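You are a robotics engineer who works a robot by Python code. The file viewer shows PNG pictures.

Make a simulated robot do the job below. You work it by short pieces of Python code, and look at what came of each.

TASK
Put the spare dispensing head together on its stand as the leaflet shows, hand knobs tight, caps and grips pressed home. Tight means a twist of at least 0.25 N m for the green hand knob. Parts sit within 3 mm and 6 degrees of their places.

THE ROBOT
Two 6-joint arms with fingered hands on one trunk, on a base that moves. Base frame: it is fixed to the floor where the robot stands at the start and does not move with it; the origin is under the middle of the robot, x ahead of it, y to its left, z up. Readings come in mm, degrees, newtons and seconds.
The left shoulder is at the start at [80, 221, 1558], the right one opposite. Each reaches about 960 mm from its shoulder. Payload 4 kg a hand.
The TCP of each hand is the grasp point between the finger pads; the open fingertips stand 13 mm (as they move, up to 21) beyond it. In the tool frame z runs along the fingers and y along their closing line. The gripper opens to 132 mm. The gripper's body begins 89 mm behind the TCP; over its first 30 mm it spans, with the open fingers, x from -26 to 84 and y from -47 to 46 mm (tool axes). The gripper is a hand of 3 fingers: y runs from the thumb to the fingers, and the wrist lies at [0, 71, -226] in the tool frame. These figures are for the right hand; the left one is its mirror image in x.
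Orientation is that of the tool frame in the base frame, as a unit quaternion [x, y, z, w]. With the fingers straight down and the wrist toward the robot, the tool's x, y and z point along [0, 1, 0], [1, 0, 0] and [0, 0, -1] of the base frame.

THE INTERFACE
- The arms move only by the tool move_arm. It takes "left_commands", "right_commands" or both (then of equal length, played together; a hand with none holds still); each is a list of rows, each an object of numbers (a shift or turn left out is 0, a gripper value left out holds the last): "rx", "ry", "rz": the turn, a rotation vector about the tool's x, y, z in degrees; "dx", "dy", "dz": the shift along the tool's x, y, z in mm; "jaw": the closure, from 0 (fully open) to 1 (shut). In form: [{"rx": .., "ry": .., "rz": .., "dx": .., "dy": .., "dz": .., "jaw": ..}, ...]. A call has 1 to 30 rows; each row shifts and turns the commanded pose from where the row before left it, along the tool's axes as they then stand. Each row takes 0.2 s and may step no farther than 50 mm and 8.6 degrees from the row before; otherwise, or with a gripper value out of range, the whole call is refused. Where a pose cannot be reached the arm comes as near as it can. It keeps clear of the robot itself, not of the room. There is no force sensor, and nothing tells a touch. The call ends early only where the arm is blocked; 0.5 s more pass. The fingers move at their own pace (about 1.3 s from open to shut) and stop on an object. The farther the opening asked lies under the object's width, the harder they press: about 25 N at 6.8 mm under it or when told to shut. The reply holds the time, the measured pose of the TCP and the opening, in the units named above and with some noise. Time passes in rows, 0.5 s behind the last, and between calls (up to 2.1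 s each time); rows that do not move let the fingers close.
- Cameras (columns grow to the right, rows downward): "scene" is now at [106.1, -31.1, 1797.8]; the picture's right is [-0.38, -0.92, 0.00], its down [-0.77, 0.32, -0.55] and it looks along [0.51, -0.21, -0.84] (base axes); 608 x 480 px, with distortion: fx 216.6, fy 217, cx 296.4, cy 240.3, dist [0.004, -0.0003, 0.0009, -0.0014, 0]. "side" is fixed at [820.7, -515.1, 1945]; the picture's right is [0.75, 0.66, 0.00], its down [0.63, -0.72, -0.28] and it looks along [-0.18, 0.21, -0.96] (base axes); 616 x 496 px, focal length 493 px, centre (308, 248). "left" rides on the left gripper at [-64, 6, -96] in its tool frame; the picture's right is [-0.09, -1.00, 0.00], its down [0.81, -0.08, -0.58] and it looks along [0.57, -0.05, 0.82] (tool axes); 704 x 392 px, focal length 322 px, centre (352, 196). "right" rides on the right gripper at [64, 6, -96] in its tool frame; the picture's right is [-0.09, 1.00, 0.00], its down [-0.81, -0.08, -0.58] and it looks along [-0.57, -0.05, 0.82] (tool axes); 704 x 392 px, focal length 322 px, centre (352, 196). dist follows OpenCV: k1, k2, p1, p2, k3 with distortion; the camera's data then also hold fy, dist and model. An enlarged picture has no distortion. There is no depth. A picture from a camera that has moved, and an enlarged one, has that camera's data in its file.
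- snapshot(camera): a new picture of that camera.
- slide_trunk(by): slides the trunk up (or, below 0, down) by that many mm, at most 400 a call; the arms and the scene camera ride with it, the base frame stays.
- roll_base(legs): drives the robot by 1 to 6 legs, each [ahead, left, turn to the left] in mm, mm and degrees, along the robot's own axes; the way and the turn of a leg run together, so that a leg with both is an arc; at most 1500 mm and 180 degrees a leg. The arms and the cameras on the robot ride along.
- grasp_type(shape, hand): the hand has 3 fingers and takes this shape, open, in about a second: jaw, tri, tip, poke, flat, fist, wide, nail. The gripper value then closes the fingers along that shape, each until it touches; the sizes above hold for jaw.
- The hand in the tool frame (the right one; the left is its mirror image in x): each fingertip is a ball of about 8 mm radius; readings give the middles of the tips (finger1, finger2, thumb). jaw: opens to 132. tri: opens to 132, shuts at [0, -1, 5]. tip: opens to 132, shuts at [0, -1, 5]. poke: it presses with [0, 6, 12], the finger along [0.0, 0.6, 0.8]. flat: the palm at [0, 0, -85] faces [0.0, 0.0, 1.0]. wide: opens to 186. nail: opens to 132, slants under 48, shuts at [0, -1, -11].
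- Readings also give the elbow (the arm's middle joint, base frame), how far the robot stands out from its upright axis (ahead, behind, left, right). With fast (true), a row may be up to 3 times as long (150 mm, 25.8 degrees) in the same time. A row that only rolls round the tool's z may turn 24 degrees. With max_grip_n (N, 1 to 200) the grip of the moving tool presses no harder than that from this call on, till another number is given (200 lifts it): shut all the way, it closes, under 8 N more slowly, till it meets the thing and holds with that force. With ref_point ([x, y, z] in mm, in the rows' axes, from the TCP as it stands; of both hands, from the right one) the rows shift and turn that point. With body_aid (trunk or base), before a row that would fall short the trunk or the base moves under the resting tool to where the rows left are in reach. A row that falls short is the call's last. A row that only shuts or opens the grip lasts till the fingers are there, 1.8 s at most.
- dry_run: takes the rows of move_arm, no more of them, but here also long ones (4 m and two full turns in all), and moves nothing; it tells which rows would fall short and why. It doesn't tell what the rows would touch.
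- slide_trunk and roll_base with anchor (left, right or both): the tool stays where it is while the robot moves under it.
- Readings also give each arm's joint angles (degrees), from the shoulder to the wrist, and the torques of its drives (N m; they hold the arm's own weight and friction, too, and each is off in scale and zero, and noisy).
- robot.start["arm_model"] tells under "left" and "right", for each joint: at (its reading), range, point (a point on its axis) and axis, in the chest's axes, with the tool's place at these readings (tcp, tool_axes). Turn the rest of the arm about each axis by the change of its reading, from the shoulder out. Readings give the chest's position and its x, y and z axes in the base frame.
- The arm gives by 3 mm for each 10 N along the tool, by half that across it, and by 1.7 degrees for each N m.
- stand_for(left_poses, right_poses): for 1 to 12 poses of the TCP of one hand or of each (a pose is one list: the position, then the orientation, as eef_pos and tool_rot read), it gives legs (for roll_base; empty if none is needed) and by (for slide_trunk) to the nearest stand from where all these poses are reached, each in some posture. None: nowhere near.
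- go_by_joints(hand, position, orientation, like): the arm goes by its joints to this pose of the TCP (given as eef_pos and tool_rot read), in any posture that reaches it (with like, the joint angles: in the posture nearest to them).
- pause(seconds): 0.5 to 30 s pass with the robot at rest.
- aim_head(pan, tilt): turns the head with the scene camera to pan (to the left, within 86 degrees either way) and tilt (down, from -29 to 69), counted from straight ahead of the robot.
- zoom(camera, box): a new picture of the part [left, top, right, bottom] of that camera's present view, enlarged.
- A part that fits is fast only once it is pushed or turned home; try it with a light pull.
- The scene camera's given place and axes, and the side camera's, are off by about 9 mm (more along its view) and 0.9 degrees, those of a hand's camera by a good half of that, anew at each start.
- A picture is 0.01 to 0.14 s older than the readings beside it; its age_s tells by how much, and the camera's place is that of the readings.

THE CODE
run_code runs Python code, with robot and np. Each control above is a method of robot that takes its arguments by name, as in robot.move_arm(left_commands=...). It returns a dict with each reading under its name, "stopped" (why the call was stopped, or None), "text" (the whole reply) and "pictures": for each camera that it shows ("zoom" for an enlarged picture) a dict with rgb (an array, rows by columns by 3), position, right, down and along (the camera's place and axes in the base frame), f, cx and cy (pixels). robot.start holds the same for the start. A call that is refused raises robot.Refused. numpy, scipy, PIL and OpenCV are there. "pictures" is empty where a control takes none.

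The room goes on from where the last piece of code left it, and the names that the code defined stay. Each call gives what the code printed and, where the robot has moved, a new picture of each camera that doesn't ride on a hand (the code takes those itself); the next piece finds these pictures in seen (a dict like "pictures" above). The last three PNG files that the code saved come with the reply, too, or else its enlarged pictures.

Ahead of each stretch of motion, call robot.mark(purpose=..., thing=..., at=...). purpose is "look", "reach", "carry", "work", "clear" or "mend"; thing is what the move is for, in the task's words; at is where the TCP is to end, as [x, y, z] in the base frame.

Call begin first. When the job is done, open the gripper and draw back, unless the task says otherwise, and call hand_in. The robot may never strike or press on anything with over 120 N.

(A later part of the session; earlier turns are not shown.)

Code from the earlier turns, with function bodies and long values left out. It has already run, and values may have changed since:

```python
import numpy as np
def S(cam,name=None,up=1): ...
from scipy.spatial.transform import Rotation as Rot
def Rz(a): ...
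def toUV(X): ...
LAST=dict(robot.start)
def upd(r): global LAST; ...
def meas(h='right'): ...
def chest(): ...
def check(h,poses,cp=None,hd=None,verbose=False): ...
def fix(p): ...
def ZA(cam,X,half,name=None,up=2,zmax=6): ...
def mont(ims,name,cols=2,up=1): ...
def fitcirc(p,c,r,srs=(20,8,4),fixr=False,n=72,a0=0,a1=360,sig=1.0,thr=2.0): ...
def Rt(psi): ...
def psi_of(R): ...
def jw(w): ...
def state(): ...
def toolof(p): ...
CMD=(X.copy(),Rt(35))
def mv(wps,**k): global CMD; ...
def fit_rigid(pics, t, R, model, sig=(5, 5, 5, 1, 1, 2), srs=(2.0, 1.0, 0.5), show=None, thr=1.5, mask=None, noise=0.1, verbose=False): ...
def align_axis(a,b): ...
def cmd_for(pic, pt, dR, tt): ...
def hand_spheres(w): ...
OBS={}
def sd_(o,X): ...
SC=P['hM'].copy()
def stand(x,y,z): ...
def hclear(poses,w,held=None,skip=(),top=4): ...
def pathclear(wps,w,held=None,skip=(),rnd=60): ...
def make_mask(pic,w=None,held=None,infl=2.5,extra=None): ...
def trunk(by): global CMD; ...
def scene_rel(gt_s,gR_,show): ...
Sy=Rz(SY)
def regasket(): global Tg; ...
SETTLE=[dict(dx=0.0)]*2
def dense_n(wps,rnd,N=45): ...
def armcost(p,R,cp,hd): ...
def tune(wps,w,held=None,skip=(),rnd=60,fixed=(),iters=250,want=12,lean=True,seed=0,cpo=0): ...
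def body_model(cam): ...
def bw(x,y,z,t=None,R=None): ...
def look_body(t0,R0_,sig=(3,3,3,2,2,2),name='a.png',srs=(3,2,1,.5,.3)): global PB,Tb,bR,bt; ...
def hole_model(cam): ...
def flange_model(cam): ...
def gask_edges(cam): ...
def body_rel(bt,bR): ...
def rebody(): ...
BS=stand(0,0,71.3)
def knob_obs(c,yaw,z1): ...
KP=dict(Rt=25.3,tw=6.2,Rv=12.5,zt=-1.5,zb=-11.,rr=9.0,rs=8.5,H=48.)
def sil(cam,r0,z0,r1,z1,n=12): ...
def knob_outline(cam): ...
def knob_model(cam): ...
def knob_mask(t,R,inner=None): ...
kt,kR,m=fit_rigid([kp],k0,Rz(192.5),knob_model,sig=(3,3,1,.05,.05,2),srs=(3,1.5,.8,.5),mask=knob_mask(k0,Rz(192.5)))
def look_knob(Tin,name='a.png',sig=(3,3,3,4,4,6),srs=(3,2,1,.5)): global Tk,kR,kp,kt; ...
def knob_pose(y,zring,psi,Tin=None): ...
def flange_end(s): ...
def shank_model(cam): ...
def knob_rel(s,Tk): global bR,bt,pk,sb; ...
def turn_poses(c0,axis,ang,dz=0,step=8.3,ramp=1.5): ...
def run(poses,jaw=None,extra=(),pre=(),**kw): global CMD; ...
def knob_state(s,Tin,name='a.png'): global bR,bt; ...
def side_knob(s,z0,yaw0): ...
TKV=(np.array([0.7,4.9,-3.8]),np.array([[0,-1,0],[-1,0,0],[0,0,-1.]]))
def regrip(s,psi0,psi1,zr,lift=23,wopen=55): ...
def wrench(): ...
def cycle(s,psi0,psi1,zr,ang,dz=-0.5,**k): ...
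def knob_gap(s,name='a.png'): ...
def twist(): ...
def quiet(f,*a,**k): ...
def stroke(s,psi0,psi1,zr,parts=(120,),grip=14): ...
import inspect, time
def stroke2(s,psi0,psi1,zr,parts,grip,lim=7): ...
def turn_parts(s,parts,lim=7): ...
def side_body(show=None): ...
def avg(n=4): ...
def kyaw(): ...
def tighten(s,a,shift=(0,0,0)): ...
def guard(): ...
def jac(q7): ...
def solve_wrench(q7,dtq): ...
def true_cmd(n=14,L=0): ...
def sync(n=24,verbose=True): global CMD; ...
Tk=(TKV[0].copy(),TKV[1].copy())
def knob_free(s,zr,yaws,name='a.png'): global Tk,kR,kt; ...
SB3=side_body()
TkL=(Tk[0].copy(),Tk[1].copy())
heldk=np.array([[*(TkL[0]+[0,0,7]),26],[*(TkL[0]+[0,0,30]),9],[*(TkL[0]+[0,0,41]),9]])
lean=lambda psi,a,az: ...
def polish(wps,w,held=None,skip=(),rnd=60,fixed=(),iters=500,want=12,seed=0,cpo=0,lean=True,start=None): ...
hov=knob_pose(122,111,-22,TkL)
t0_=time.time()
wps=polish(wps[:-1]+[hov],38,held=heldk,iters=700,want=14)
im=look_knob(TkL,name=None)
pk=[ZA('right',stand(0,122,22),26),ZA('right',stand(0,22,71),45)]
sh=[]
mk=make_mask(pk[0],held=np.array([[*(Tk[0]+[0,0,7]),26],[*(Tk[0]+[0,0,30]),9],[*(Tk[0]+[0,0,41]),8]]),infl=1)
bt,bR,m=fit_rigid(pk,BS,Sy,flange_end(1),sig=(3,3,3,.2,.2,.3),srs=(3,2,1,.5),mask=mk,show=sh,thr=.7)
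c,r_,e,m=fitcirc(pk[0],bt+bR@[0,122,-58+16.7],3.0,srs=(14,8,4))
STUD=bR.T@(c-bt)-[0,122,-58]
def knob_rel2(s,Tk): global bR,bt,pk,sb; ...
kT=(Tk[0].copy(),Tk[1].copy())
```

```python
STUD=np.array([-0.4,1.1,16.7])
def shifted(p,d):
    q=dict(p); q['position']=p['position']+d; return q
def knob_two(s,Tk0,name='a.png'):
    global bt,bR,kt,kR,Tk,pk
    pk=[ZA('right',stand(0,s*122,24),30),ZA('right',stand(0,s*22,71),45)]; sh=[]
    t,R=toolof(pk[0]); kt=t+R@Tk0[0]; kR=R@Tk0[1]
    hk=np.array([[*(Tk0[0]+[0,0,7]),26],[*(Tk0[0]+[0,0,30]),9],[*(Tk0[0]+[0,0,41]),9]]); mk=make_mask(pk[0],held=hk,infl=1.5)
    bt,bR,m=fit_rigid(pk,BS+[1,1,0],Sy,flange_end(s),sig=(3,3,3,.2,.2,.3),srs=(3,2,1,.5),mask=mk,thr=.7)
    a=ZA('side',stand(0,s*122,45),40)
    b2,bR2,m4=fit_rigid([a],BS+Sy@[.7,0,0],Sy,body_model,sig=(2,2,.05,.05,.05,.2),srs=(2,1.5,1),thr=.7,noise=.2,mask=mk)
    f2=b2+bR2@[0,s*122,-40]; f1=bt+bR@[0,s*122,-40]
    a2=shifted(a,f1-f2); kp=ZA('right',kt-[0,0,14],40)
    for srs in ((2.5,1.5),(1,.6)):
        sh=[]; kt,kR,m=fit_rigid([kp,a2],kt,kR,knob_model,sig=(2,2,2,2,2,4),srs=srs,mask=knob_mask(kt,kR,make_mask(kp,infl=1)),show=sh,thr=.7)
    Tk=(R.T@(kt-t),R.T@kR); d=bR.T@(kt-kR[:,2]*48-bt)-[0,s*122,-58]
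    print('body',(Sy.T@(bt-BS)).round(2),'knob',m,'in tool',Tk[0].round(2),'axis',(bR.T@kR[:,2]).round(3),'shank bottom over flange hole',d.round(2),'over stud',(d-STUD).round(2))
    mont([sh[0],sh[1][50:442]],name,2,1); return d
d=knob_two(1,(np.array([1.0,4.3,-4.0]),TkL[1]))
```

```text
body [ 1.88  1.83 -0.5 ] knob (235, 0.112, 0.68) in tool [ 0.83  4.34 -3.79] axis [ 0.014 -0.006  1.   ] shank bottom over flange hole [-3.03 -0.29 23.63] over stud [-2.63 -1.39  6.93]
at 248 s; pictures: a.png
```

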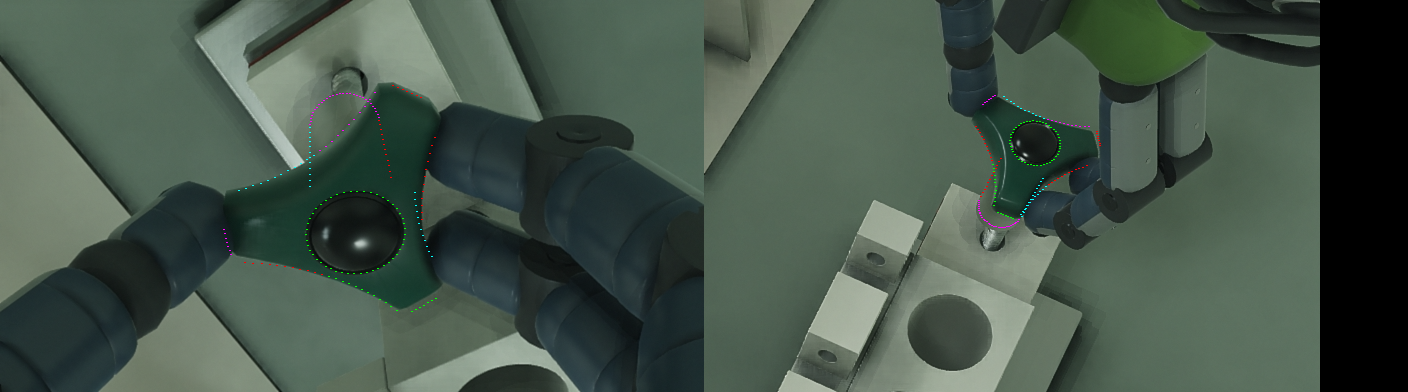

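```python
sbp=kt-kR[:,2]*48; tgt=bt+bR@(np.array([0,122,-58])+STUD+[0,0,2.5])
c=cmd_for(pk[0],sbp,align_axis(kR[:,2],bR[:,2]),tgt); print((c[0]-CMD[0]).round(2))
mv([c],n=2,extra=SETTLE)
d=knob_two(1,Tk)
```

```text
[ 1.58  2.09 -4.49]
rows 4 {'D': 695, 'm': 7, 'b': 80, 'w': 56, 'dq': 1, 'q6': -108}
t 248.8 tcp [664.7 119.8 952.8] uv [675.4   2.8 952.8] psi -21.66 zaxis [ 0.0305 -0.0216 -0.9993] w 37.9 tips [[12.1, 26.0, 5.4], [-12.0, 27.3, 5.0], [-0.8, -27.8, 3.4]] 
 q [18.4, 35.2, 0.0, 45.3, 26.9, -107.7, 47.4] tq [0.17, 24.73, -0.1, 9.5, 0.13, -0.14, -0.02] chest z 1562.6
 off [-1.3  0.4 -1.7] [ 0.09 -0.21  0.17]
body [1.7  1.21 0.54] knob (239, 0.119, 0.67) in tool [ 0.76  4.4  -3.65] axis [-0.001 -0.002  1.   ] shank bottom over flange hole [ 0.02  0.51 18.61] over stud [ 0.42 -0.59  1.91]
at 249 s; pictures: scene, side, a.png
```

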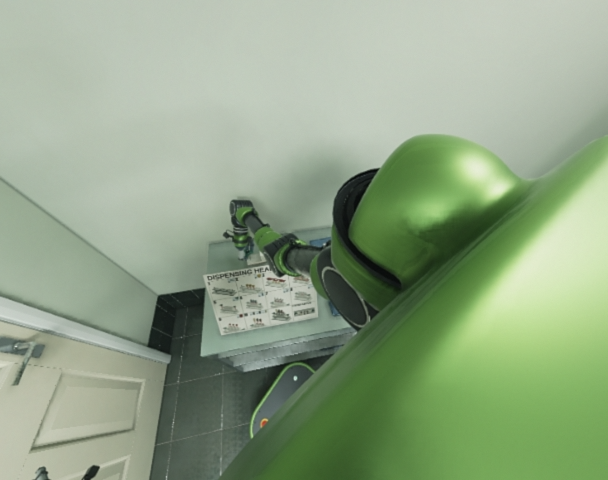

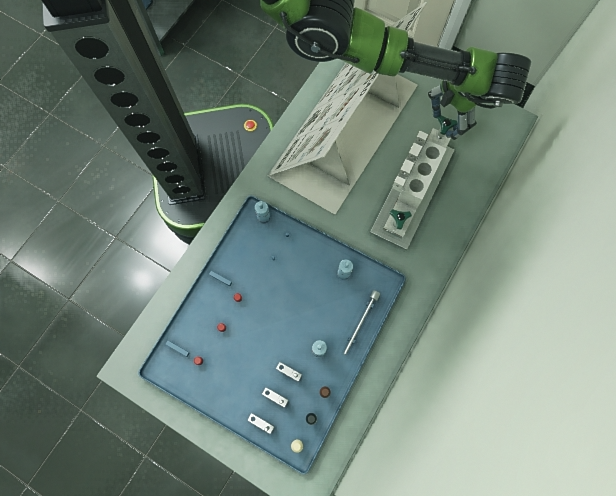

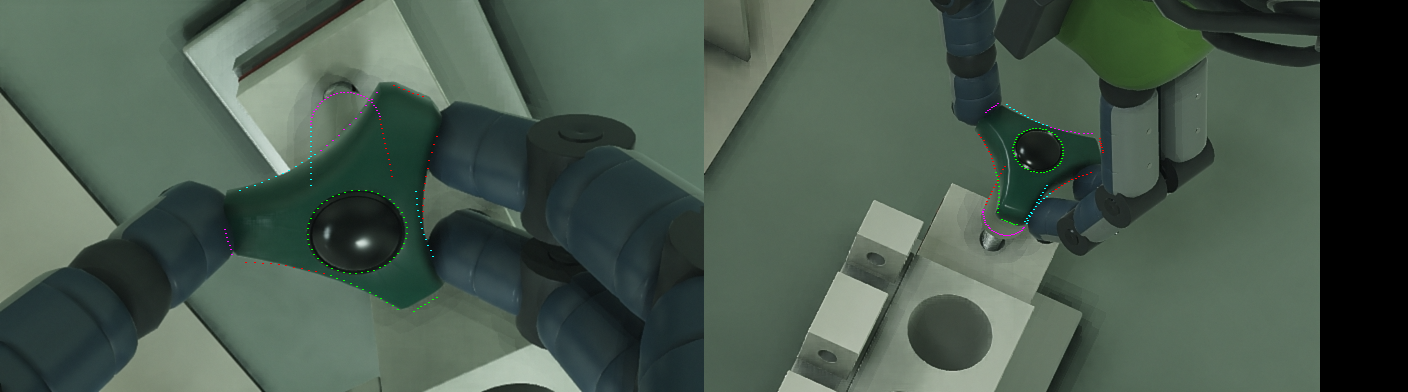

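```python
c=(CMD[0]+Sy@[-0.2,0.3,-14.8],CMD[1]); mv([c],n=4,extra=SETTLE)
d=knob_two(1,Tk); sync()
```

```text
rows 6 {'D': 703, 'm': 8, 'b': 80, 'w': 56, 'dq': 2, 'q6': -107}
t 250.1 tcp [666.8 119.3 940.3] uv [677.4   1.9 940.3] psi -21.82 zaxis [ 0.0292 -0.0201 -0.9994] w 34.6 tips [[12.1, 22.6, 5.3], [-12.4, 23.7, 4.5], [-0.3, -24.7, 3.2]] 
 q [18.4, 36.3, 0.0, 41.0, 26.5, -104.9, 45.9] tq [0.16, 23.86, -0.12, 7.44, -0.01, -0.08, -0.01] chest z 1562.1
 off [ 1.1 -0.3  0.6] [ 0.18 -0.14  0.01]
body [2.92 1.49 1.1 ] knob (238, 0.125, 0.67) in tool [ 0.75  4.1  -3.71] axis [-0.001 -0.017  1.   ] shank bottom over flange hole [-0.57  1.82  6.13] over stud [ -0.17   0.72 -10.57]
sync n 24 rms 0.98 drift [-0.01  0.2  -0.02] [-0.06 -0.11 -0.21] meas-cmd [ 1.11 -0.52  0.64  0.23 -0.03  0.22]
at 250 s; pictures: scene, side, a.png
```

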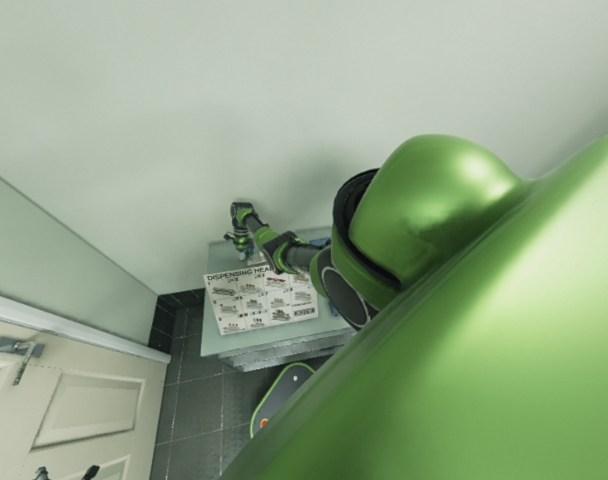

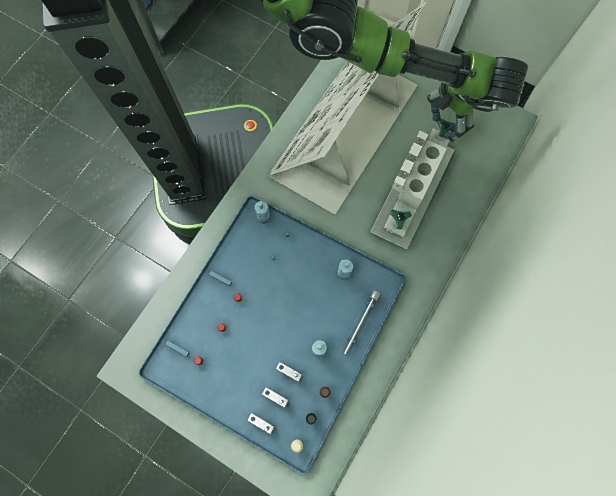

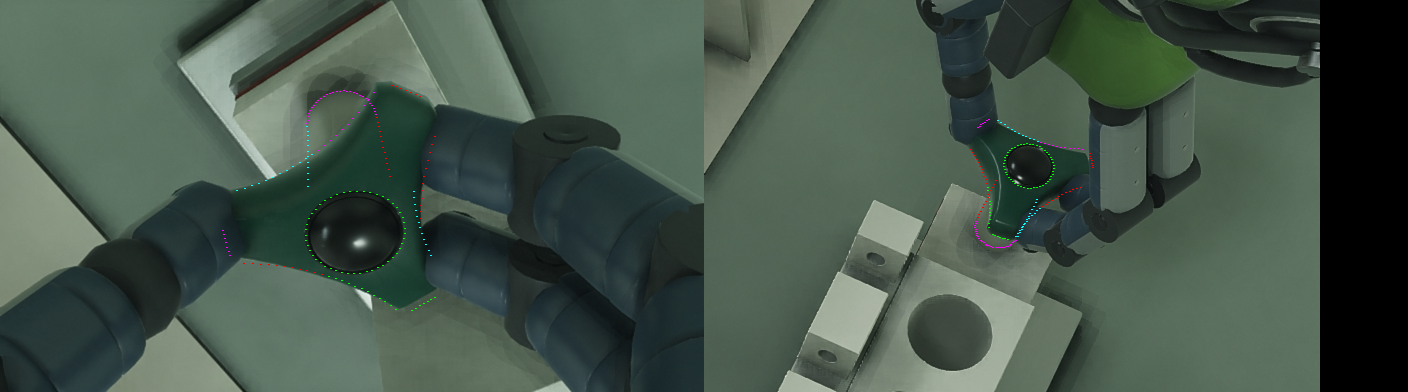

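```python
ax_=CMD[0]+CMD[1]@Tk[0]; print('axis in stand frame',(Sy.T@(ax_-SC)).round(2), (Sy.T@(meas()[0]+meas()[1]@Tk[0]-SC)).round(2))
AXO={-1:np.zeros(3),1:np.zeros(3)}
robot.mark(purpose='work',thing='left green hand knob',at=[float(x) for x in knob_pose(122,65,-142,TKV)[0]])
ax0=np.r_[ax_[:2],0]; ps=turn_poses(CMD,ax0,-120,-0.5); ps=[(p+[0,0,-1.5*min(1,(i+1)/2)],R) for i,(p,R) in enumerate(ps)]
print(hclear(ps,38,top=2))
run(ps,max_grip_n=14)
d=knob_two(1,Tk); print('twist',np.degrees(np.arctan2(Tk[1][1,0],Tk[1][0,0]))+90.8, (Sy.T@(meas()[0]+meas()[1]@Tk[0]-SC)).round(2))
```

```text
axis in stand frame [  1.76 123.83  67.65] [  2.7  123.05  68.29]
[('body', 7.8), ('stand', 24.5)]
rows 16 {'D': 702, 'm': 7, 'b': 35, 'w': 58, 'dq': 11, 'q6': -103}
t 253.8 tcp [673.3 121.2 940.2] uv [684.1   2.7 940.2] psi -141.8 zaxis [-0.0314 -0.0094 -0.9995] w 34.6 tips [[12.1, 22.6, 5.3], [-12.4, 23.7, 4.5], [0.7, -24.4, 3.4]] 
 q [15.9, 15.7, 0.0, 73.5, 10.8, -52.0, 164.2] tq [-3.63, 14.62, -0.09, 7.58, 0.66, 0.34, 0.43] chest z 1561.1
 off [ 1.5 -2.1  2.5] [ 0.19 -0.22  0.23]
body [ 5.56 -1.41  5.37] knob (162, 0.142, 0.62) in tool [-2.01  3.89  0.62] axis [-0.021  0.038  0.999] shank bottom over flange hole [ 0.5   2.14 -4.42] over stud [  0.9    1.04 -21.12]
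twist -0.537327968923492 [  1.18 123.81  63.88]
at 254 s; pictures: scene, side, a.png
```

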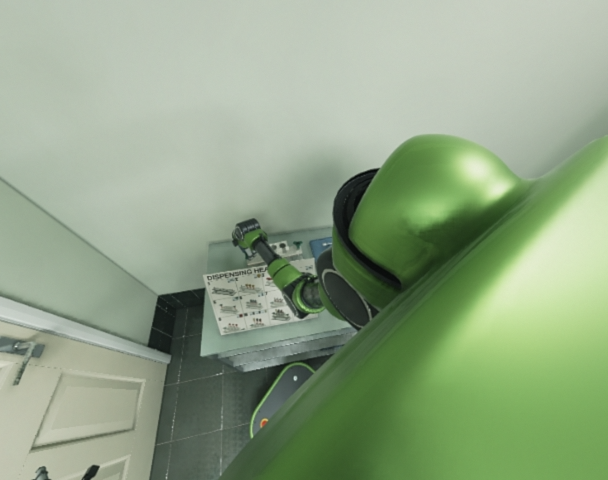

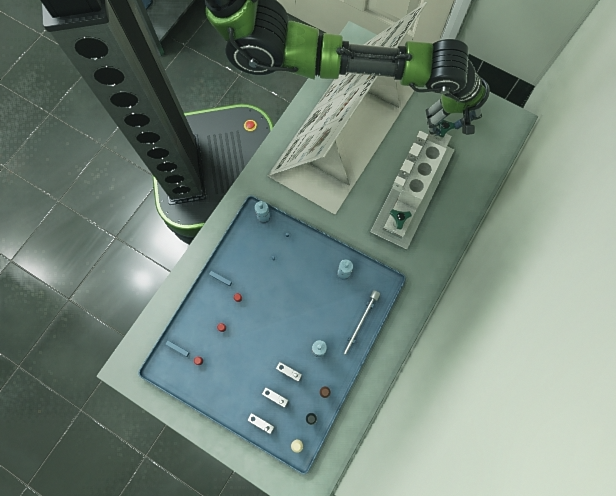

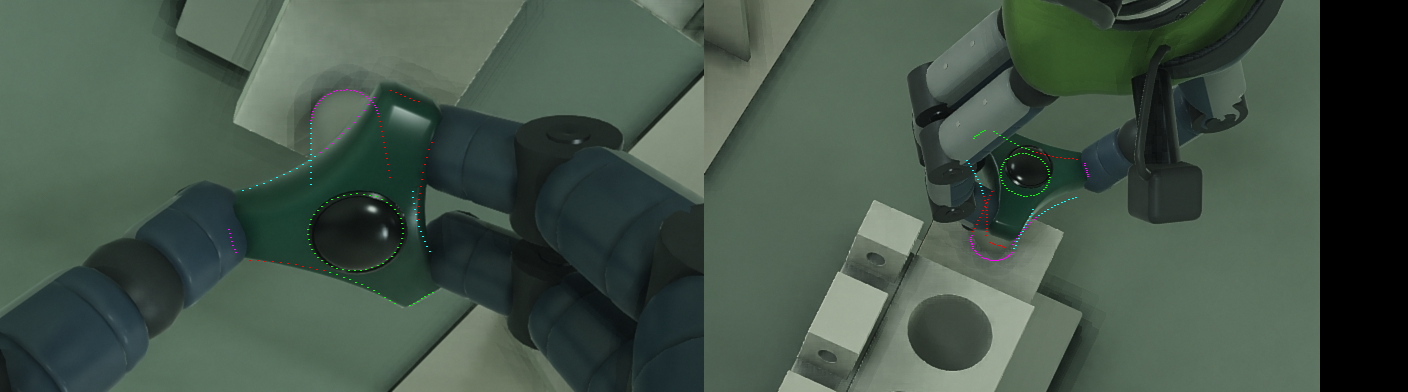

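```python
AXL=stand(1.6,123.0,0)
def kpose(ax,zr,psi,Tin=None):
    Tin=TKV if Tin is None else Tin; R=Rt(psi); return (ax+[0,0,zr]-R@Tin[0],R)
def regrip2(ax,psi0,psi1,zr,lift=23,Tin=None):
    A_=kpose(ax,zr,psi0,Tin); n=int(np.ceil(abs(psi1-psi0)/8.2))+5; u=np.arange(1,n+1); sm=lambda x:np.clip(x,0,1)
    tt=np.cumsum(np.clip(np.minimum(u-2,n-1.5-u)/1.2,0,1));tt/=tt[-1]
    zz=lift*np.minimum(sm(u/2.6),sm((n-u)/3.4)); bl=sm(u/6); poses=[]
    dp=CMD[0]-A_[0]; dr=Rot.from_matrix(CMD[1]@A_[1].T).as_rotvec()
    for t,z,b in zip(tt,zz,bl):
        M=Rz((psi1-psi0)*t); poses.append((ax+M@(A_[0]-ax)+[0,0,z]+dp*(1-b),Rot.from_rotvec(dr*(1-b)).as_matrix()@M@A_[1]))
    return poses
def ringz(z0):
    a=ZA('side',stand(0,122,50),40); c=stand(0.3,123.2,z0)
    c2,rr,e,m=fitcirc(a,c,9.25,srs=(5,3,2),fixr=True,thr=2)
    d=Sy.T@(c2-c); q=fix(a); v=Sy.T@(c-q['position']); v=v/-v[2]
    return round(float(z0+d[1]/v[1]),2),round(float(d[0]-d[1]*v[0]/v[1]),2),len(e),round(m,3)
def strokeL(zr,parts=(120,),grip=14,lim=4.5):
    quiet(run,regrip2(AXL,-142,-22,zr),pre=[dict(jaw=jw(55))],extra=[dict(jaw=1.0)],max_grip_n=grip)
    tw0=quiet(twist); print('grip twist',round(tw0,1),Tk[0].round(1),'w',LAST['right_width'],'ring',ringz(zr-.7)); done=0
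    for a in parts:
        quiet(run,turn_poses(CMD,AXL,-a,-0.4*a/120)); done+=a; tw=quiet(twist)
        print('  turned',done,'twist',round(tw,1),Tk[0].round(1),'w',LAST['right_width'],'tq',LAST['right_joint torques'][3:],'off',(meas()[0]-CMD[0]).round(1),np.degrees(Rot.from_matrix(meas()[1]@CMD[1].T).as_rotvec()).round(2))
        if abs(tw)>lim: return False
    return True
sync(); ZL=66.9
ps=regrip2(AXL,-142,-22,ZL); print(check('right',ps),hclear(ps,55,top=2),ringz(66))
for k in range(2):
    ok=strokeL(ZL); ZL-=0.42
    if not ok: break
im=look_knob(TKV,name=None,sig=(1.2,1.2,1.2,.5,.5,15),srs=(3,2,.8,.4)); mont([im,ZA('side',stand(0,122,45),40)['rgb'][50:442]],'a.png',2,1)
```

```text
sync n 24 rms 0.96 drift [-0.11  0.17  0.29] [ 0.1  -0.    0.12] meas-cmd [ 1.61 -2.26  2.25  0.09 -0.22  0.11]
{'D': 706, 'm': 7, 'b': 40, 'w': 52, 'dq': 10, 'q6': -107} [('body', 8.3), ('stand', 31.6)] (66.49, -0.22, 53, 0.1)
grip twist -0.8 [ 0.2  5.8 -2.7] w 38.6 ring (66.46, -0.18, 58, 0.118)
  turned 120 twist -0.6 [ 1.3  5.4 -4.3] w 38.5 tq [10.04, 0.55, 0.44, 0.37] off [ 0.7 -1.2  0.6] [ 0.    0.   -0.07]
grip twist -1.6 [ 1.3  5.  -4.7] w 39.0 ring (66.03, -0.23, 60, 0.133)
  turned 120 twist -1.5 [ 1.1  4.7 -3.7] w 38.4 tq [10.67, 0.5, 0.42, 0.33] off [ 0.4 -0.3  1.6] [-0.17  0.19  0.29]
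knob [672.87 116.42 941.81] yaw [50.6 -0.1 -0.2] axis [-0.003 -0.002  1.   ] (106, 0.073, 0.84) in tool [ 1.08  4.67 -3.6 ] twist -92.2
at 275 s; pictures: scene, side, a.png
```

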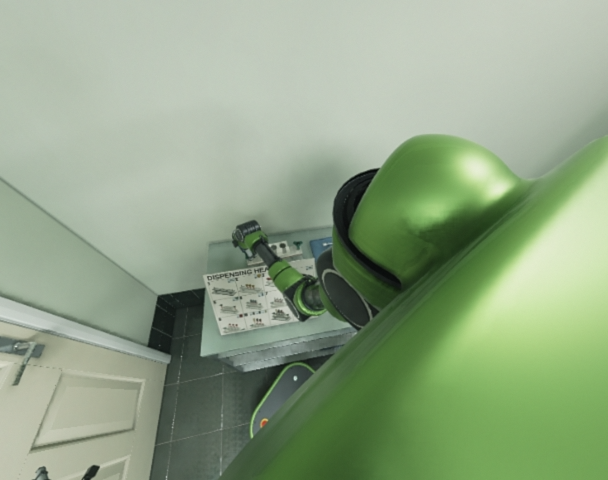

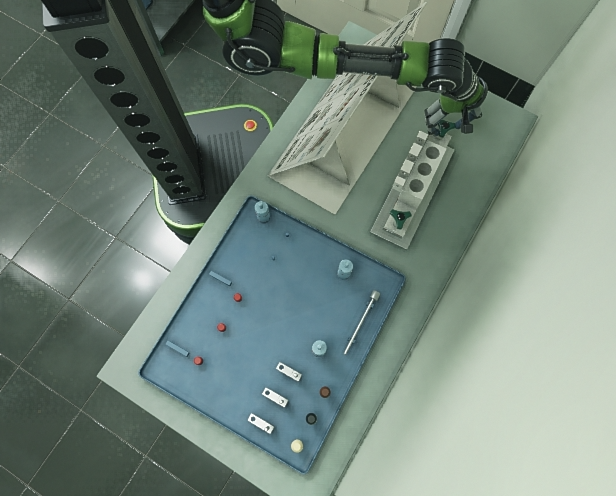

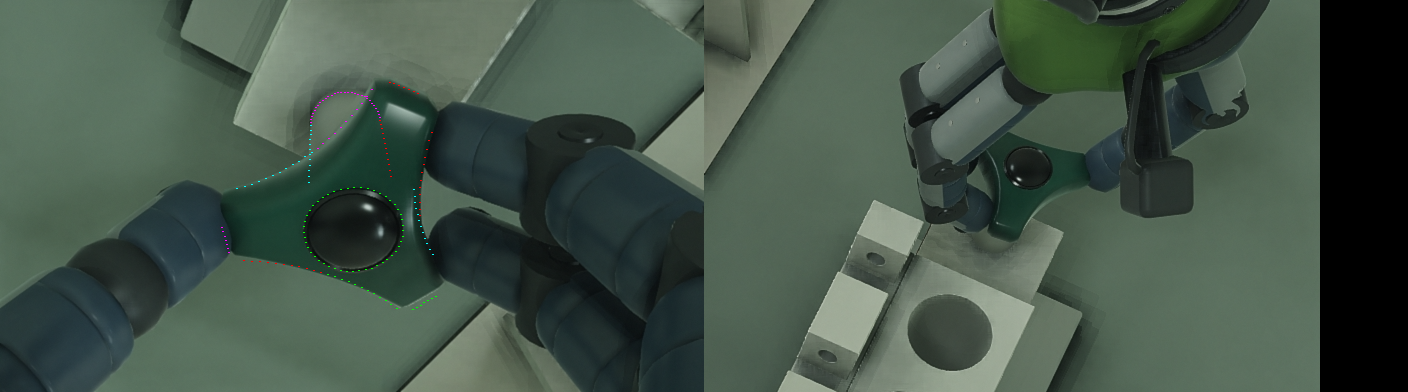

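```python
for k in range(6):
    ok=strokeL(ZL); ZL-=0.42
    if not ok: break
print(ok,ZL); sync()
im=look_knob(TKV,name=None,sig=(1.2,1.2,1.2,.5,.5,15),srs=(3,2,.8,.4)); SB0=[ZA('side',stand(0,122,45),40),ZA('side',stand(0,-122,30),40)]; mont([im,SB0[0]['rgb'][50:442]],'a.png',2,1)
```

```text
grip twist -1.5 [ 1.6  6.6 -5.2] w 37.4 ring (65.65, -0.22, 62, 0.119)
  turned 120 twist -1.5 [ 1.6  4.9 -4.6] w 38.5 tq [10.07, 0.1, -0.07, 0.2] off [ 0.3  0.3 -0.4] [ 0.32 -0.12  0.08]
grip twist -2.1 [ 2.7  6.3 -6.4] w 38.3 ring (65.24, -0.19, 59, 0.113)
  turned 120 twist -1.3 [ 2.7  4.7 -5.2] w 37.2 tq [12.53, 0.17, 0.21, 0.2] off [-0.1  1.  -1.4] [0.44 0.2  0.08]
grip twist -2.6 [ 2.8  6.9 -6.5] w 39.8 ring (64.82, -0.22, 61, 0.125)
  turned 120 twist -1.5 [ 2.4  4.7 -3.8] w 38.8 tq [12.83, 0.13, 0.02, 0.2] off [0.1 0.5 0.3] [0.49 0.3  0.08]
grip twist 7.3 [-0.2  7.1 -0.5] w 39.9 ring (64.4, -0.19, 63, 0.133)
  turned 120 twist -2.1 [ 2.8  6.4 -1.9] w 38.1 tq [9.74, -0.08, -0.77, 0.17] off [0.9 2.8 2.2] [ 0.43 -0.16  0.18]
grip twist 4.4 [-0.7  9.1  1.5] w 39.9 ring (63.98, -0.23, 57, 0.114)
  turned 120 twist -3.3 [ 3.5  5.  -1.7] w 38.7 tq [9.73, -0.76, -1.1, -0.14] off [-1.3  1.1  2.2] [0.19 0.17 0.44]
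grip twist 5.3 [-0.9  8.4  1.5] w 40.3 ring (63.63, -0.73, 61, 0.123)
  turned 120 twist -2.9 [-0.5  5.5  3. ] w 39.4 tq [8.18, 0.31, -1.04, 0.41] off [-0.6  1.5  3.3] [ 0.39 -0.27  0.44]
True 63.53999999999999
sync n 24 rms 1.01 drift [-3.55 -1.6   1.6 ] [-0.15  0.02  0.33] meas-cmd [ 2.99  3.14  1.7   0.53 -0.29  0.11]
knob [670.62 120.8  935.59] yaw [53.1 -0.1  0.1] axis [-0.001  0.002  1.   ] (96, 0.105, 0.83) in tool [0.89 5.24 2.23] twist -94.8
at 340 s; pictures: scene, side, a.png
```

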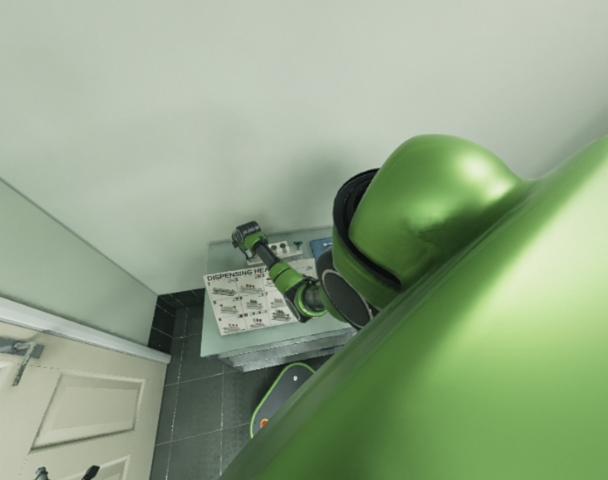

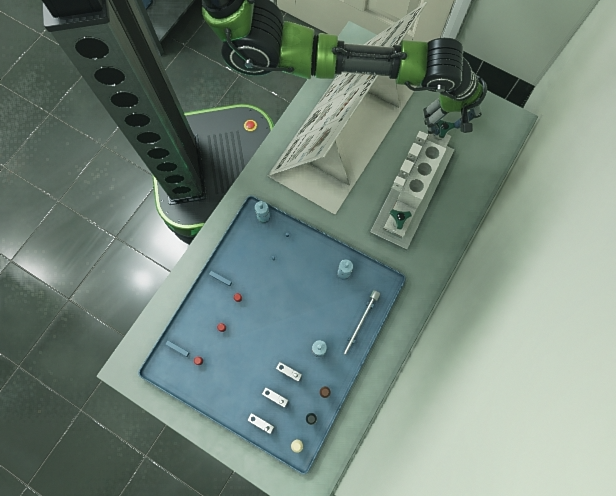

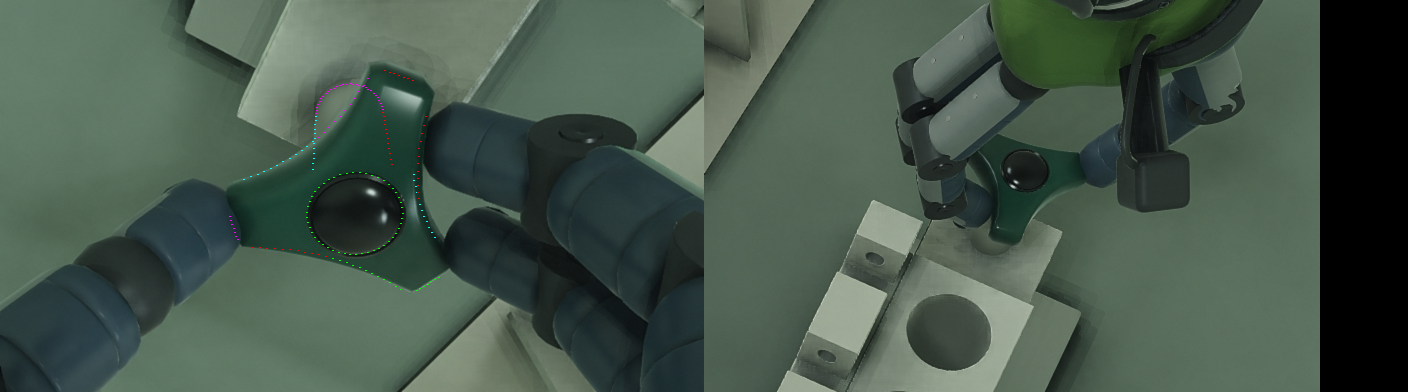

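```python
def side_fit(show=None):
    ps=[ZA('side',stand(0,60,50),40),ZA('side',stand(0,-60,50),40)]
    mk=make_mask(S('right'),infl=4,extra=[[*stand(0,122,56),28],[*stand(0,122,30),12],[*stand(0,122,20),12],[*stand(0,-122,56),28],[*stand(0,-122,30),12],[*stand(0,-122,18),12]])
    t_,R_,m=fit_rigid(ps,BS+Sy@[.7,0,0],Sy,body_model,sig=(2,2,.1,.1,.1,1),srs=(2.5,1.5,1),show=show,thr=.7,noise=.2,mask=mk)
    print('side body',(Sy.T@(t_-BS)).round(2),Rot.from_matrix(R_).as_euler('ZXY',degrees=True).round(2),m); return t_,R_
sh=[]; side_fit(sh); print(ringz(62.8))
a=ZA('side',stand(0,-122,10),40); d=np.clip(128+2*(a['rgb'].astype(int)-SB3[0]['rgb']),0,255).astype(np.uint8)
mont([sh[0][50:442],d[50:442]],'a.png',2,1); state()
```

```text
side body [ 0.48 -0.19 -0.03] [14.36 -0.12 -0.06] (583, 0.056, 0.94)
(63.17, -0.69, 55, 0.09)
t 339.8 tcp [672.  124.6 938.9] uv [683.4   6.3 938.9] psi -141.56 zaxis [ 0.0047  0.0068 -1.    ] w 39.4 tips [[11.4, 27.1, 4.3], [-12.2, 31.4, 4.7], [-0.1, -24.8, 3.4]] 
 q [15.3, 13.9, 0.0, 75.6, 10.2, -50.0, 164.2] tq [-1.97, 11.41, -0.11, 8.18, 0.31, -1.04, 0.41] chest z 1561.2
at 340 s; pictures: a.png
```

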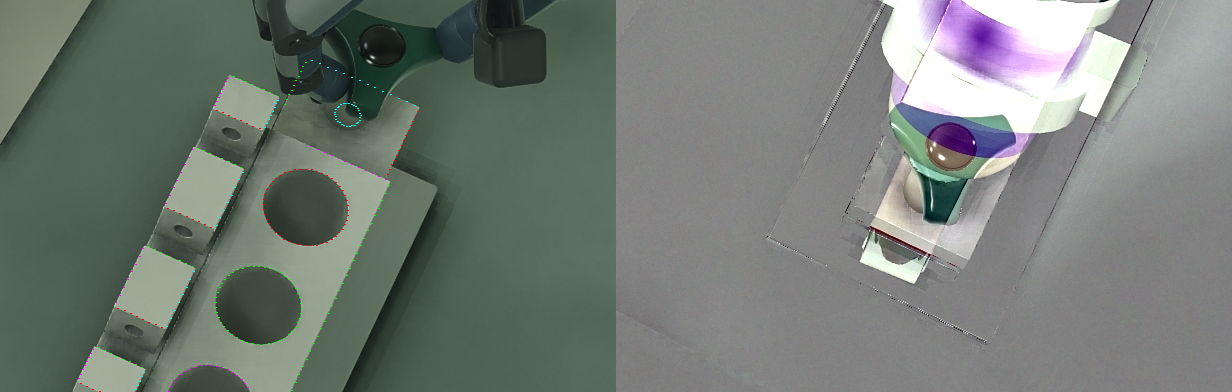

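```python
AXL=stand(1.1,122.9,0)
def strokeL(zr,parts=(120,),grip=14,lim=4.5,Tin=None):
    quiet(sync); upd(robot.move_arm(right_commands=[dict(jaw=jw(55))])); sync()
    quiet(run,regrip2(AXL,-142,-22,zr,Tin=Tin),extra=[dict(jaw=1.0)],max_grip_n=grip); sync()
    tw0=quiet(twist); print('grip twist',round(tw0,1),Tk[0].round(1),'w',LAST['right_width'],'ring',ringz(zr-.7),'tq',LAST['right_joint torques'])
    return partsL(parts,lim)
def partsL(parts,lim=4.5):
    done=0
    for a in parts:
        quiet(run,turn_poses(CMD,AXL,-a,-0.4*a/120)); done+=a; tw=quiet(twist)
        print('  turned',done,'psi',round(psi_of(CMD[1]),1),'twist',round(tw,1),Tk[0].round(1),'w',LAST['right_width'],'tq',LAST['right_joint torques'],'off',(meas()[0]-CMD[0]).round(1),np.degrees(Rot.from_matrix(meas()[1]@CMD[1].T).as_rotvec()).round(2)); sync()
        if abs(tw)>lim: return False
    return True
ok=strokeL(ZL,(60,60)); ZL-=.42
im=look_knob(TKV,name=None,sig=(1.2,1.2,1.2,.5,.5,15),srs=(3,2,.8,.4)); mont([im,ZA('side',stand(0,122,45),40)['rgb'][50:442]],'a.png',2,1); print(ok,ringz(62.7))
```

```text
sync n 24 rms 0.96 drift [-0.15  0.19  0.25] [ 0.22  0.02 -0.15] meas-cmd [-1.06  1.55  1.05 -0.18  0.01  0.15]
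sync n 24 rms 0.95 drift [-0.55 -0.3  -0.33] [-0.06  0.06  0.01] meas-cmd [ 0.96  0.34 -0.75  0.15  0.01  0.4 ]
grip twist -5.0 [ 2.   4.9 -6.5] w 37.3 ring (63.18, -0.7, 57, 0.117) tq [-0.66, 27.57, -0.11, 10.35, 0.44, -0.36, 0.0]
  turned 60 psi -82.0 twist -4.5 [ 1.2  5.1 -4. ] w 37.2 tq [0.99, 24.74, -0.13, 13.26, 0.38, 0.19, 0.02] off [ 0.5 -0.5 -0.3] [-0.25 -0.11  0.2 ]
sync n 24 rms 0.95 drift [-0.17 -0.37  0.29] [ 0.01 -0.1   0.04] meas-cmd [ 0.65 -0.13 -0.64 -0.26 -0.02  0.16]
knob [671.69 119.96 938.28] yaw [113.6   0.7  -0.7] axis [ 0.017 -0.006  1.   ] (104, 0.092, 0.8) in tool [ 1.12  5.05 -3.97] twist -95.4
False (63.6, -1.62, 18, 0.114)
at 350 s; pictures: scene, side, a.png
```

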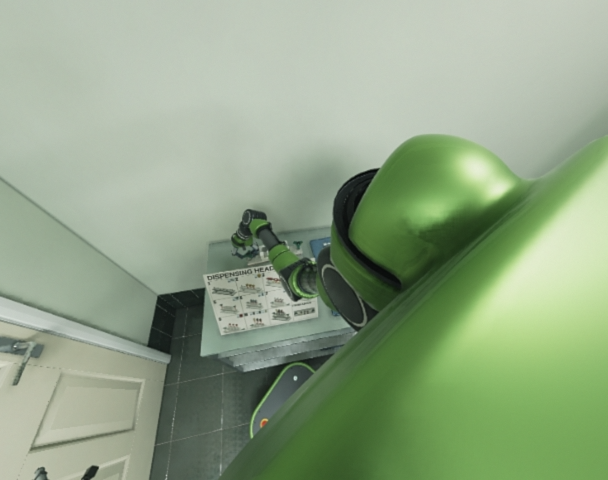

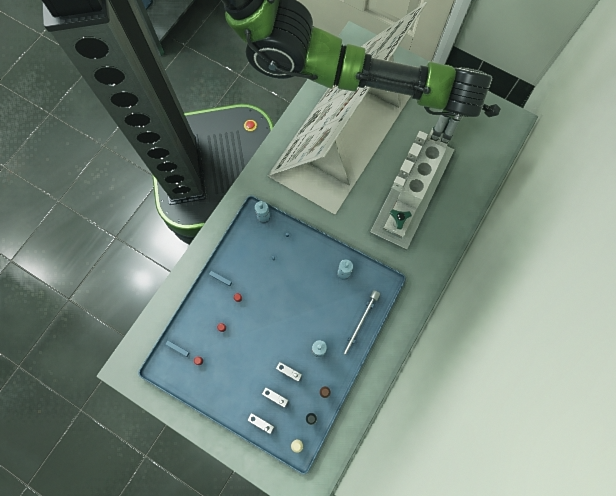

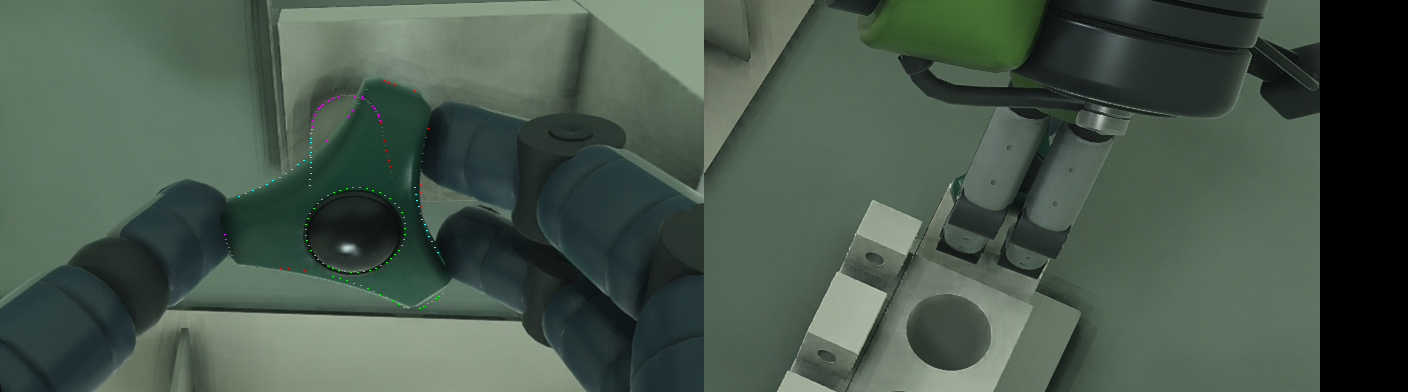

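```python
ok=partsL((60,),lim=8)
im=look_knob(Tk,name=None,sig=(1.2,1.2,1.2,.5,.5,15),srs=(3,2,.8,.4)); mont([im,ZA('side',stand(0,122,45),40)['rgb'][50:442]],'a.png',2,1); print(ok,ringz(62.7)); side_fit()
```

```text
turned 60 psi -141.9 twist -6.1 [ 2.1  5.  -5.6] w 37.2 tq [-2.3, 22.16, -0.09, 12.48, 0.48, 0.77, 0.47] off [ 0.3 -1.4 -0.5] [-0.04 -0.07  0.24]
sync n 24 rms 0.95 drift [-0.03 -0.13  0.48] [-0.04  0.1   0.1 ] meas-cmd [ 0.32 -1.3  -1.02 -0.01 -0.16  0.14]
knob [673.01 119.44 939.01] yaw [56.1  0.5 -0.3] axis [ 0.005 -0.01   1.   ] (91, 0.071, 0.8) in tool [ 1.62  4.86 -4.87] twist -98.0
True (62.92, -0.7, 58, 0.129)
side body [ 0.48 -0.22 -0.04] [14.36 -0.16 -0.06] (582, 0.055, 0.94)
at 353 s; pictures: scene, side, a.png
```

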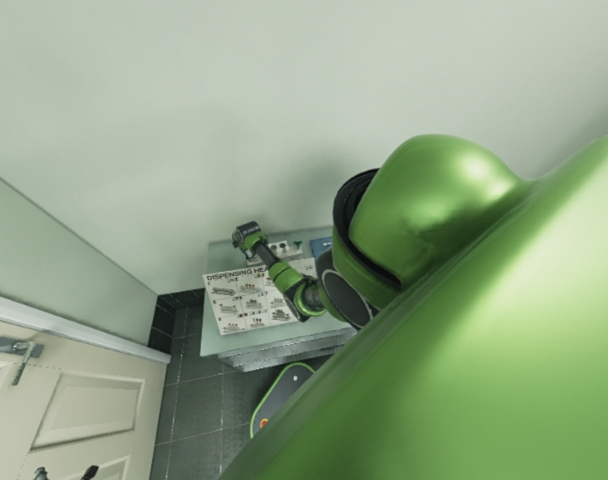

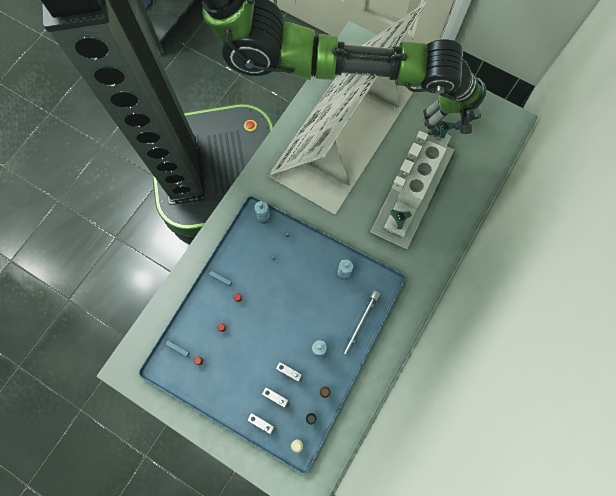

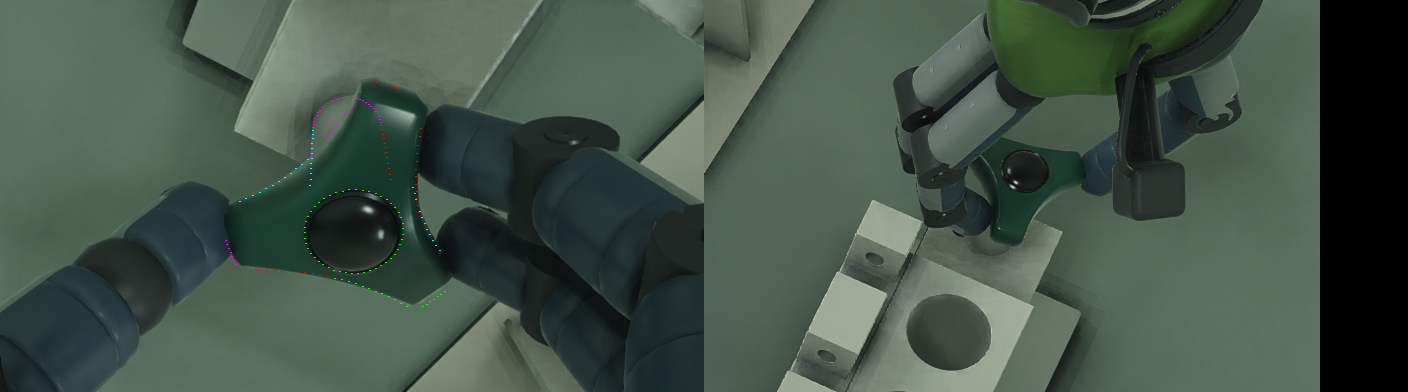

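```python
Tf=(np.array([1.3,4.9,-3.6]),TKV[1])
ps=regrip2(AXL,-142,-15,62.9,Tin=Tf); print(check('right',ps),hclear(ps,55,top=2))
upd(robot.move_arm(right_commands=[dict(jaw=jw(55))])); sync()
ps=regrip2(AXL,-142,-15,62.9,Tin=Tf)
run(ps,extra=[dict(jaw=1.0)],max_grip_n=24); sync()
tw0=quiet(twist); print('grip twist',round(tw0,1),Tk[0].round(1),'w',LAST['right_width'],'ring',ringz(62.7),'yaw',kyaw())
def tightenL(a):
    y0=kyaw(); quiet(run,turn_poses(CMD,AXL,-a,0),jaw=1.0,max_grip_n=40); 
    e=np.degrees(Rot.from_matrix(meas()[1]@CMD[1].T).as_rotvec()); off=meas()[0]-CMD[0]
    im=knob_free2(AXL+[0,0,62.5],(y0-a+2,y0-a*.5,y0-2))
    print('hand',a,'knob',round((y0-kyaw()+180)%360-180,1),'psi',round(psi_of(CMD[1]),1),'w',LAST['right_width'],'tq',LAST['right_joint torques'],'off',off.round(1),e.round(2)); sync(); side_fit(); return im
def knob_free2(c,yaws):
    global kt,kR,Tk
    kp=ZA('right',c-[0,0,14],40); t,R=toolof(kp); best=None
    for y in yaws:
        for dx in (-2,2):
            t0=c+R[:,0]*dx; R0_=Rz(y); sh=[]
            a,b,m=fit_rigid([kp],t0,R0_,knob_model,sig=(3,3,1,.1,.1,15),srs=(4,3),mask=knob_mask(t0,R0_,make_mask(kp,infl=1)))
            a,b,m=fit_rigid([kp],a,b,knob_model,sig=(2,2,2,.1,.1,15),srs=(1.5,.8,.4),mask=knob_mask(a,b,make_mask(kp,infl=1)),show=sh)
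            if best is None or m[0]*m[2]>best[0]: best=(m[0]*m[2],a,b,m,sh[0])
    _,kt,kR,m,im=best; Tk=(R.T@(kt-t),R.T@kR)
    print('knob',kt.round(1),'yaw',round(kyaw(),1),m,'in tool',Tk[0].round(1),'twist',round(np.degrees(np.arctan2(Tk[1][1,0],Tk[1][0,0]))+90.8,1)); return im
im=tightenL(30); mont([im,ZA('side',stand(0,122,45),40)['rgb'][50:442]],'a.png',2,1)
```

```text
{'D': 712, 'm': 6, 'b': 36, 'w': 50, 'dq': 10, 'q6': -109} [('body', 7.0), ('stand', 29.1)]
sync n 24 rms 0.92 drift [-0.04  0.21 -0.19] [ 0.16  0.03 -0.23] meas-cmd [ 0.36  0.99 -0.84 -0.08  0.02  0.  ]
rows 22 {'D': 712, 'm': 6, 'b': 36, 'w': 50, 'dq': 10, 'q6': -109}
t 361.1 tcp [663.6 116.7 932.9] uv [ 6.738e+02 -1.000e-01  9.329e+02] psi -15.01 zaxis [ 0.0027 -0.003  -1.    ] w 38.4 tips [[12.5, 27.3, 5.1], [-11.6, 27.8, 5.4], [0.2, -26.0, 2.3]] 
 q [18.5, 38.8, 0.0, 35.4, 24.3, -105.9, 38.3] tq [-0.14, 25.49, -0.06, 8.92, 0.29, -0.52, 0.02] chest z 1560.1
 off [-0.7 -1.2 -2.2] [-0.17 -0.15 -0.01]
sync n 24 rms 0.93 drift [-0.45 -0.38 -0.17] [-0.05 -0.01  0.08] meas-cmd [-0.3  -0.79 -2.06 -0.12 -0.14 -0.08]
grip twist -0.3 [ 2.4  5.4 -6.8] w 38.4 ring (62.92, -0.73, 58, 0.111) yaw 176.05676244667535
knob [669.6 120.6 939.9] yaw 149.1 (101, 0.071, 0.8) in tool [ 2.5  5.7 -6.2] twist -2.7
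hand 30 knob 26.9 psi -44.9 w 38.0 tq [-0.32, 24.38, -0.05, 10.15, 0.94, -0.5, 0.45] off [-0.6 -0.8 -0.8] [-0.41 -0.13  0.74]
sync n 24 rms 0.93 drift [0.2  0.31 0.11] [ 0.12 -0.02  0.11] meas-cmd [-0.8  -1.08 -0.88 -0.53 -0.11  0.63]
side body [ 0.47 -0.2  -0.06] [14.37 -0.17 -0.06] (582, 0.055, 0.94)
at 363 s; pictures: scene, side, a.png
```

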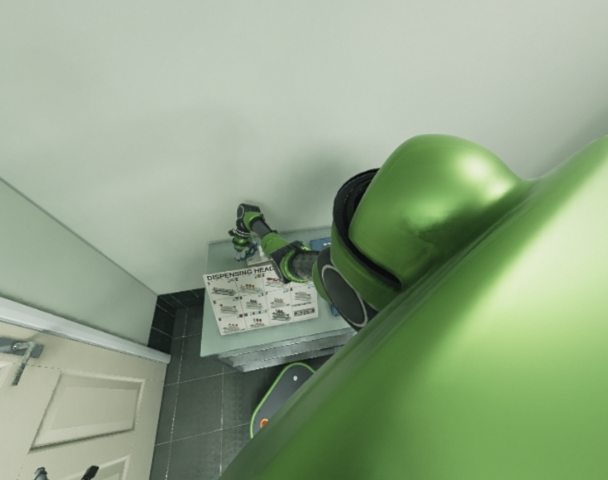

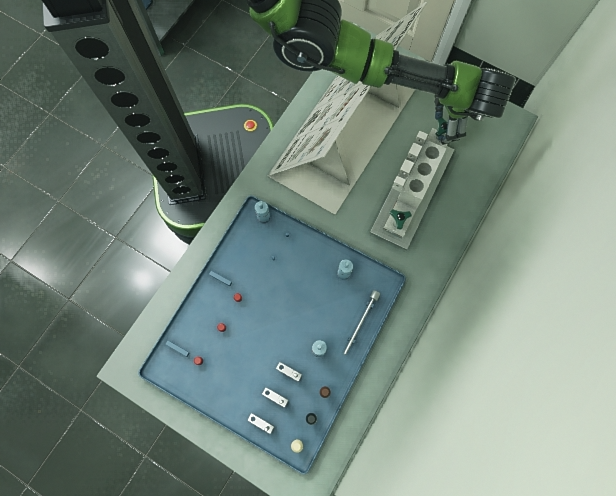

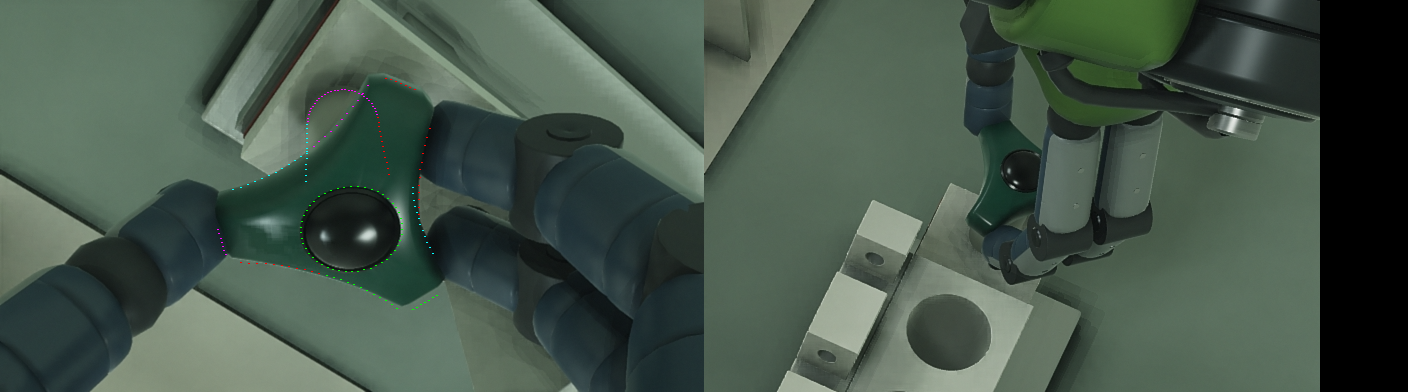

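```python
im=tightenL(20); mont([im,ZA('side',stand(0,122,45),40)['rgb'][50:442]],'a.png',2,1)
```

```text
knob [671.5 119.5 939.5] yaw 130.6 (102, 0.084, 0.87) in tool [ 1.9  5.9 -4.8] twist -3.8
hand 20 knob 18.5 psi -64.8 w 37.8 tq [-0.82, 24.22, -0.08, 11.6, 1.1, 0.06, 0.46] off [-0.7 -0.7 -1.7] [-0.46  0.14  1.05]
sync n 24 rms 0.96 drift [-0.14 -0.01  0.16] [-0.04  0.03 -0.  ] meas-cmd [-0.54 -0.71 -1.84 -0.43  0.1   1.05]
side body [ 0.47 -0.21 -0.06] [14.36 -0.18 -0.07] (584, 0.057, 0.94)
at 364 s; pictures: scene, side, a.png
```

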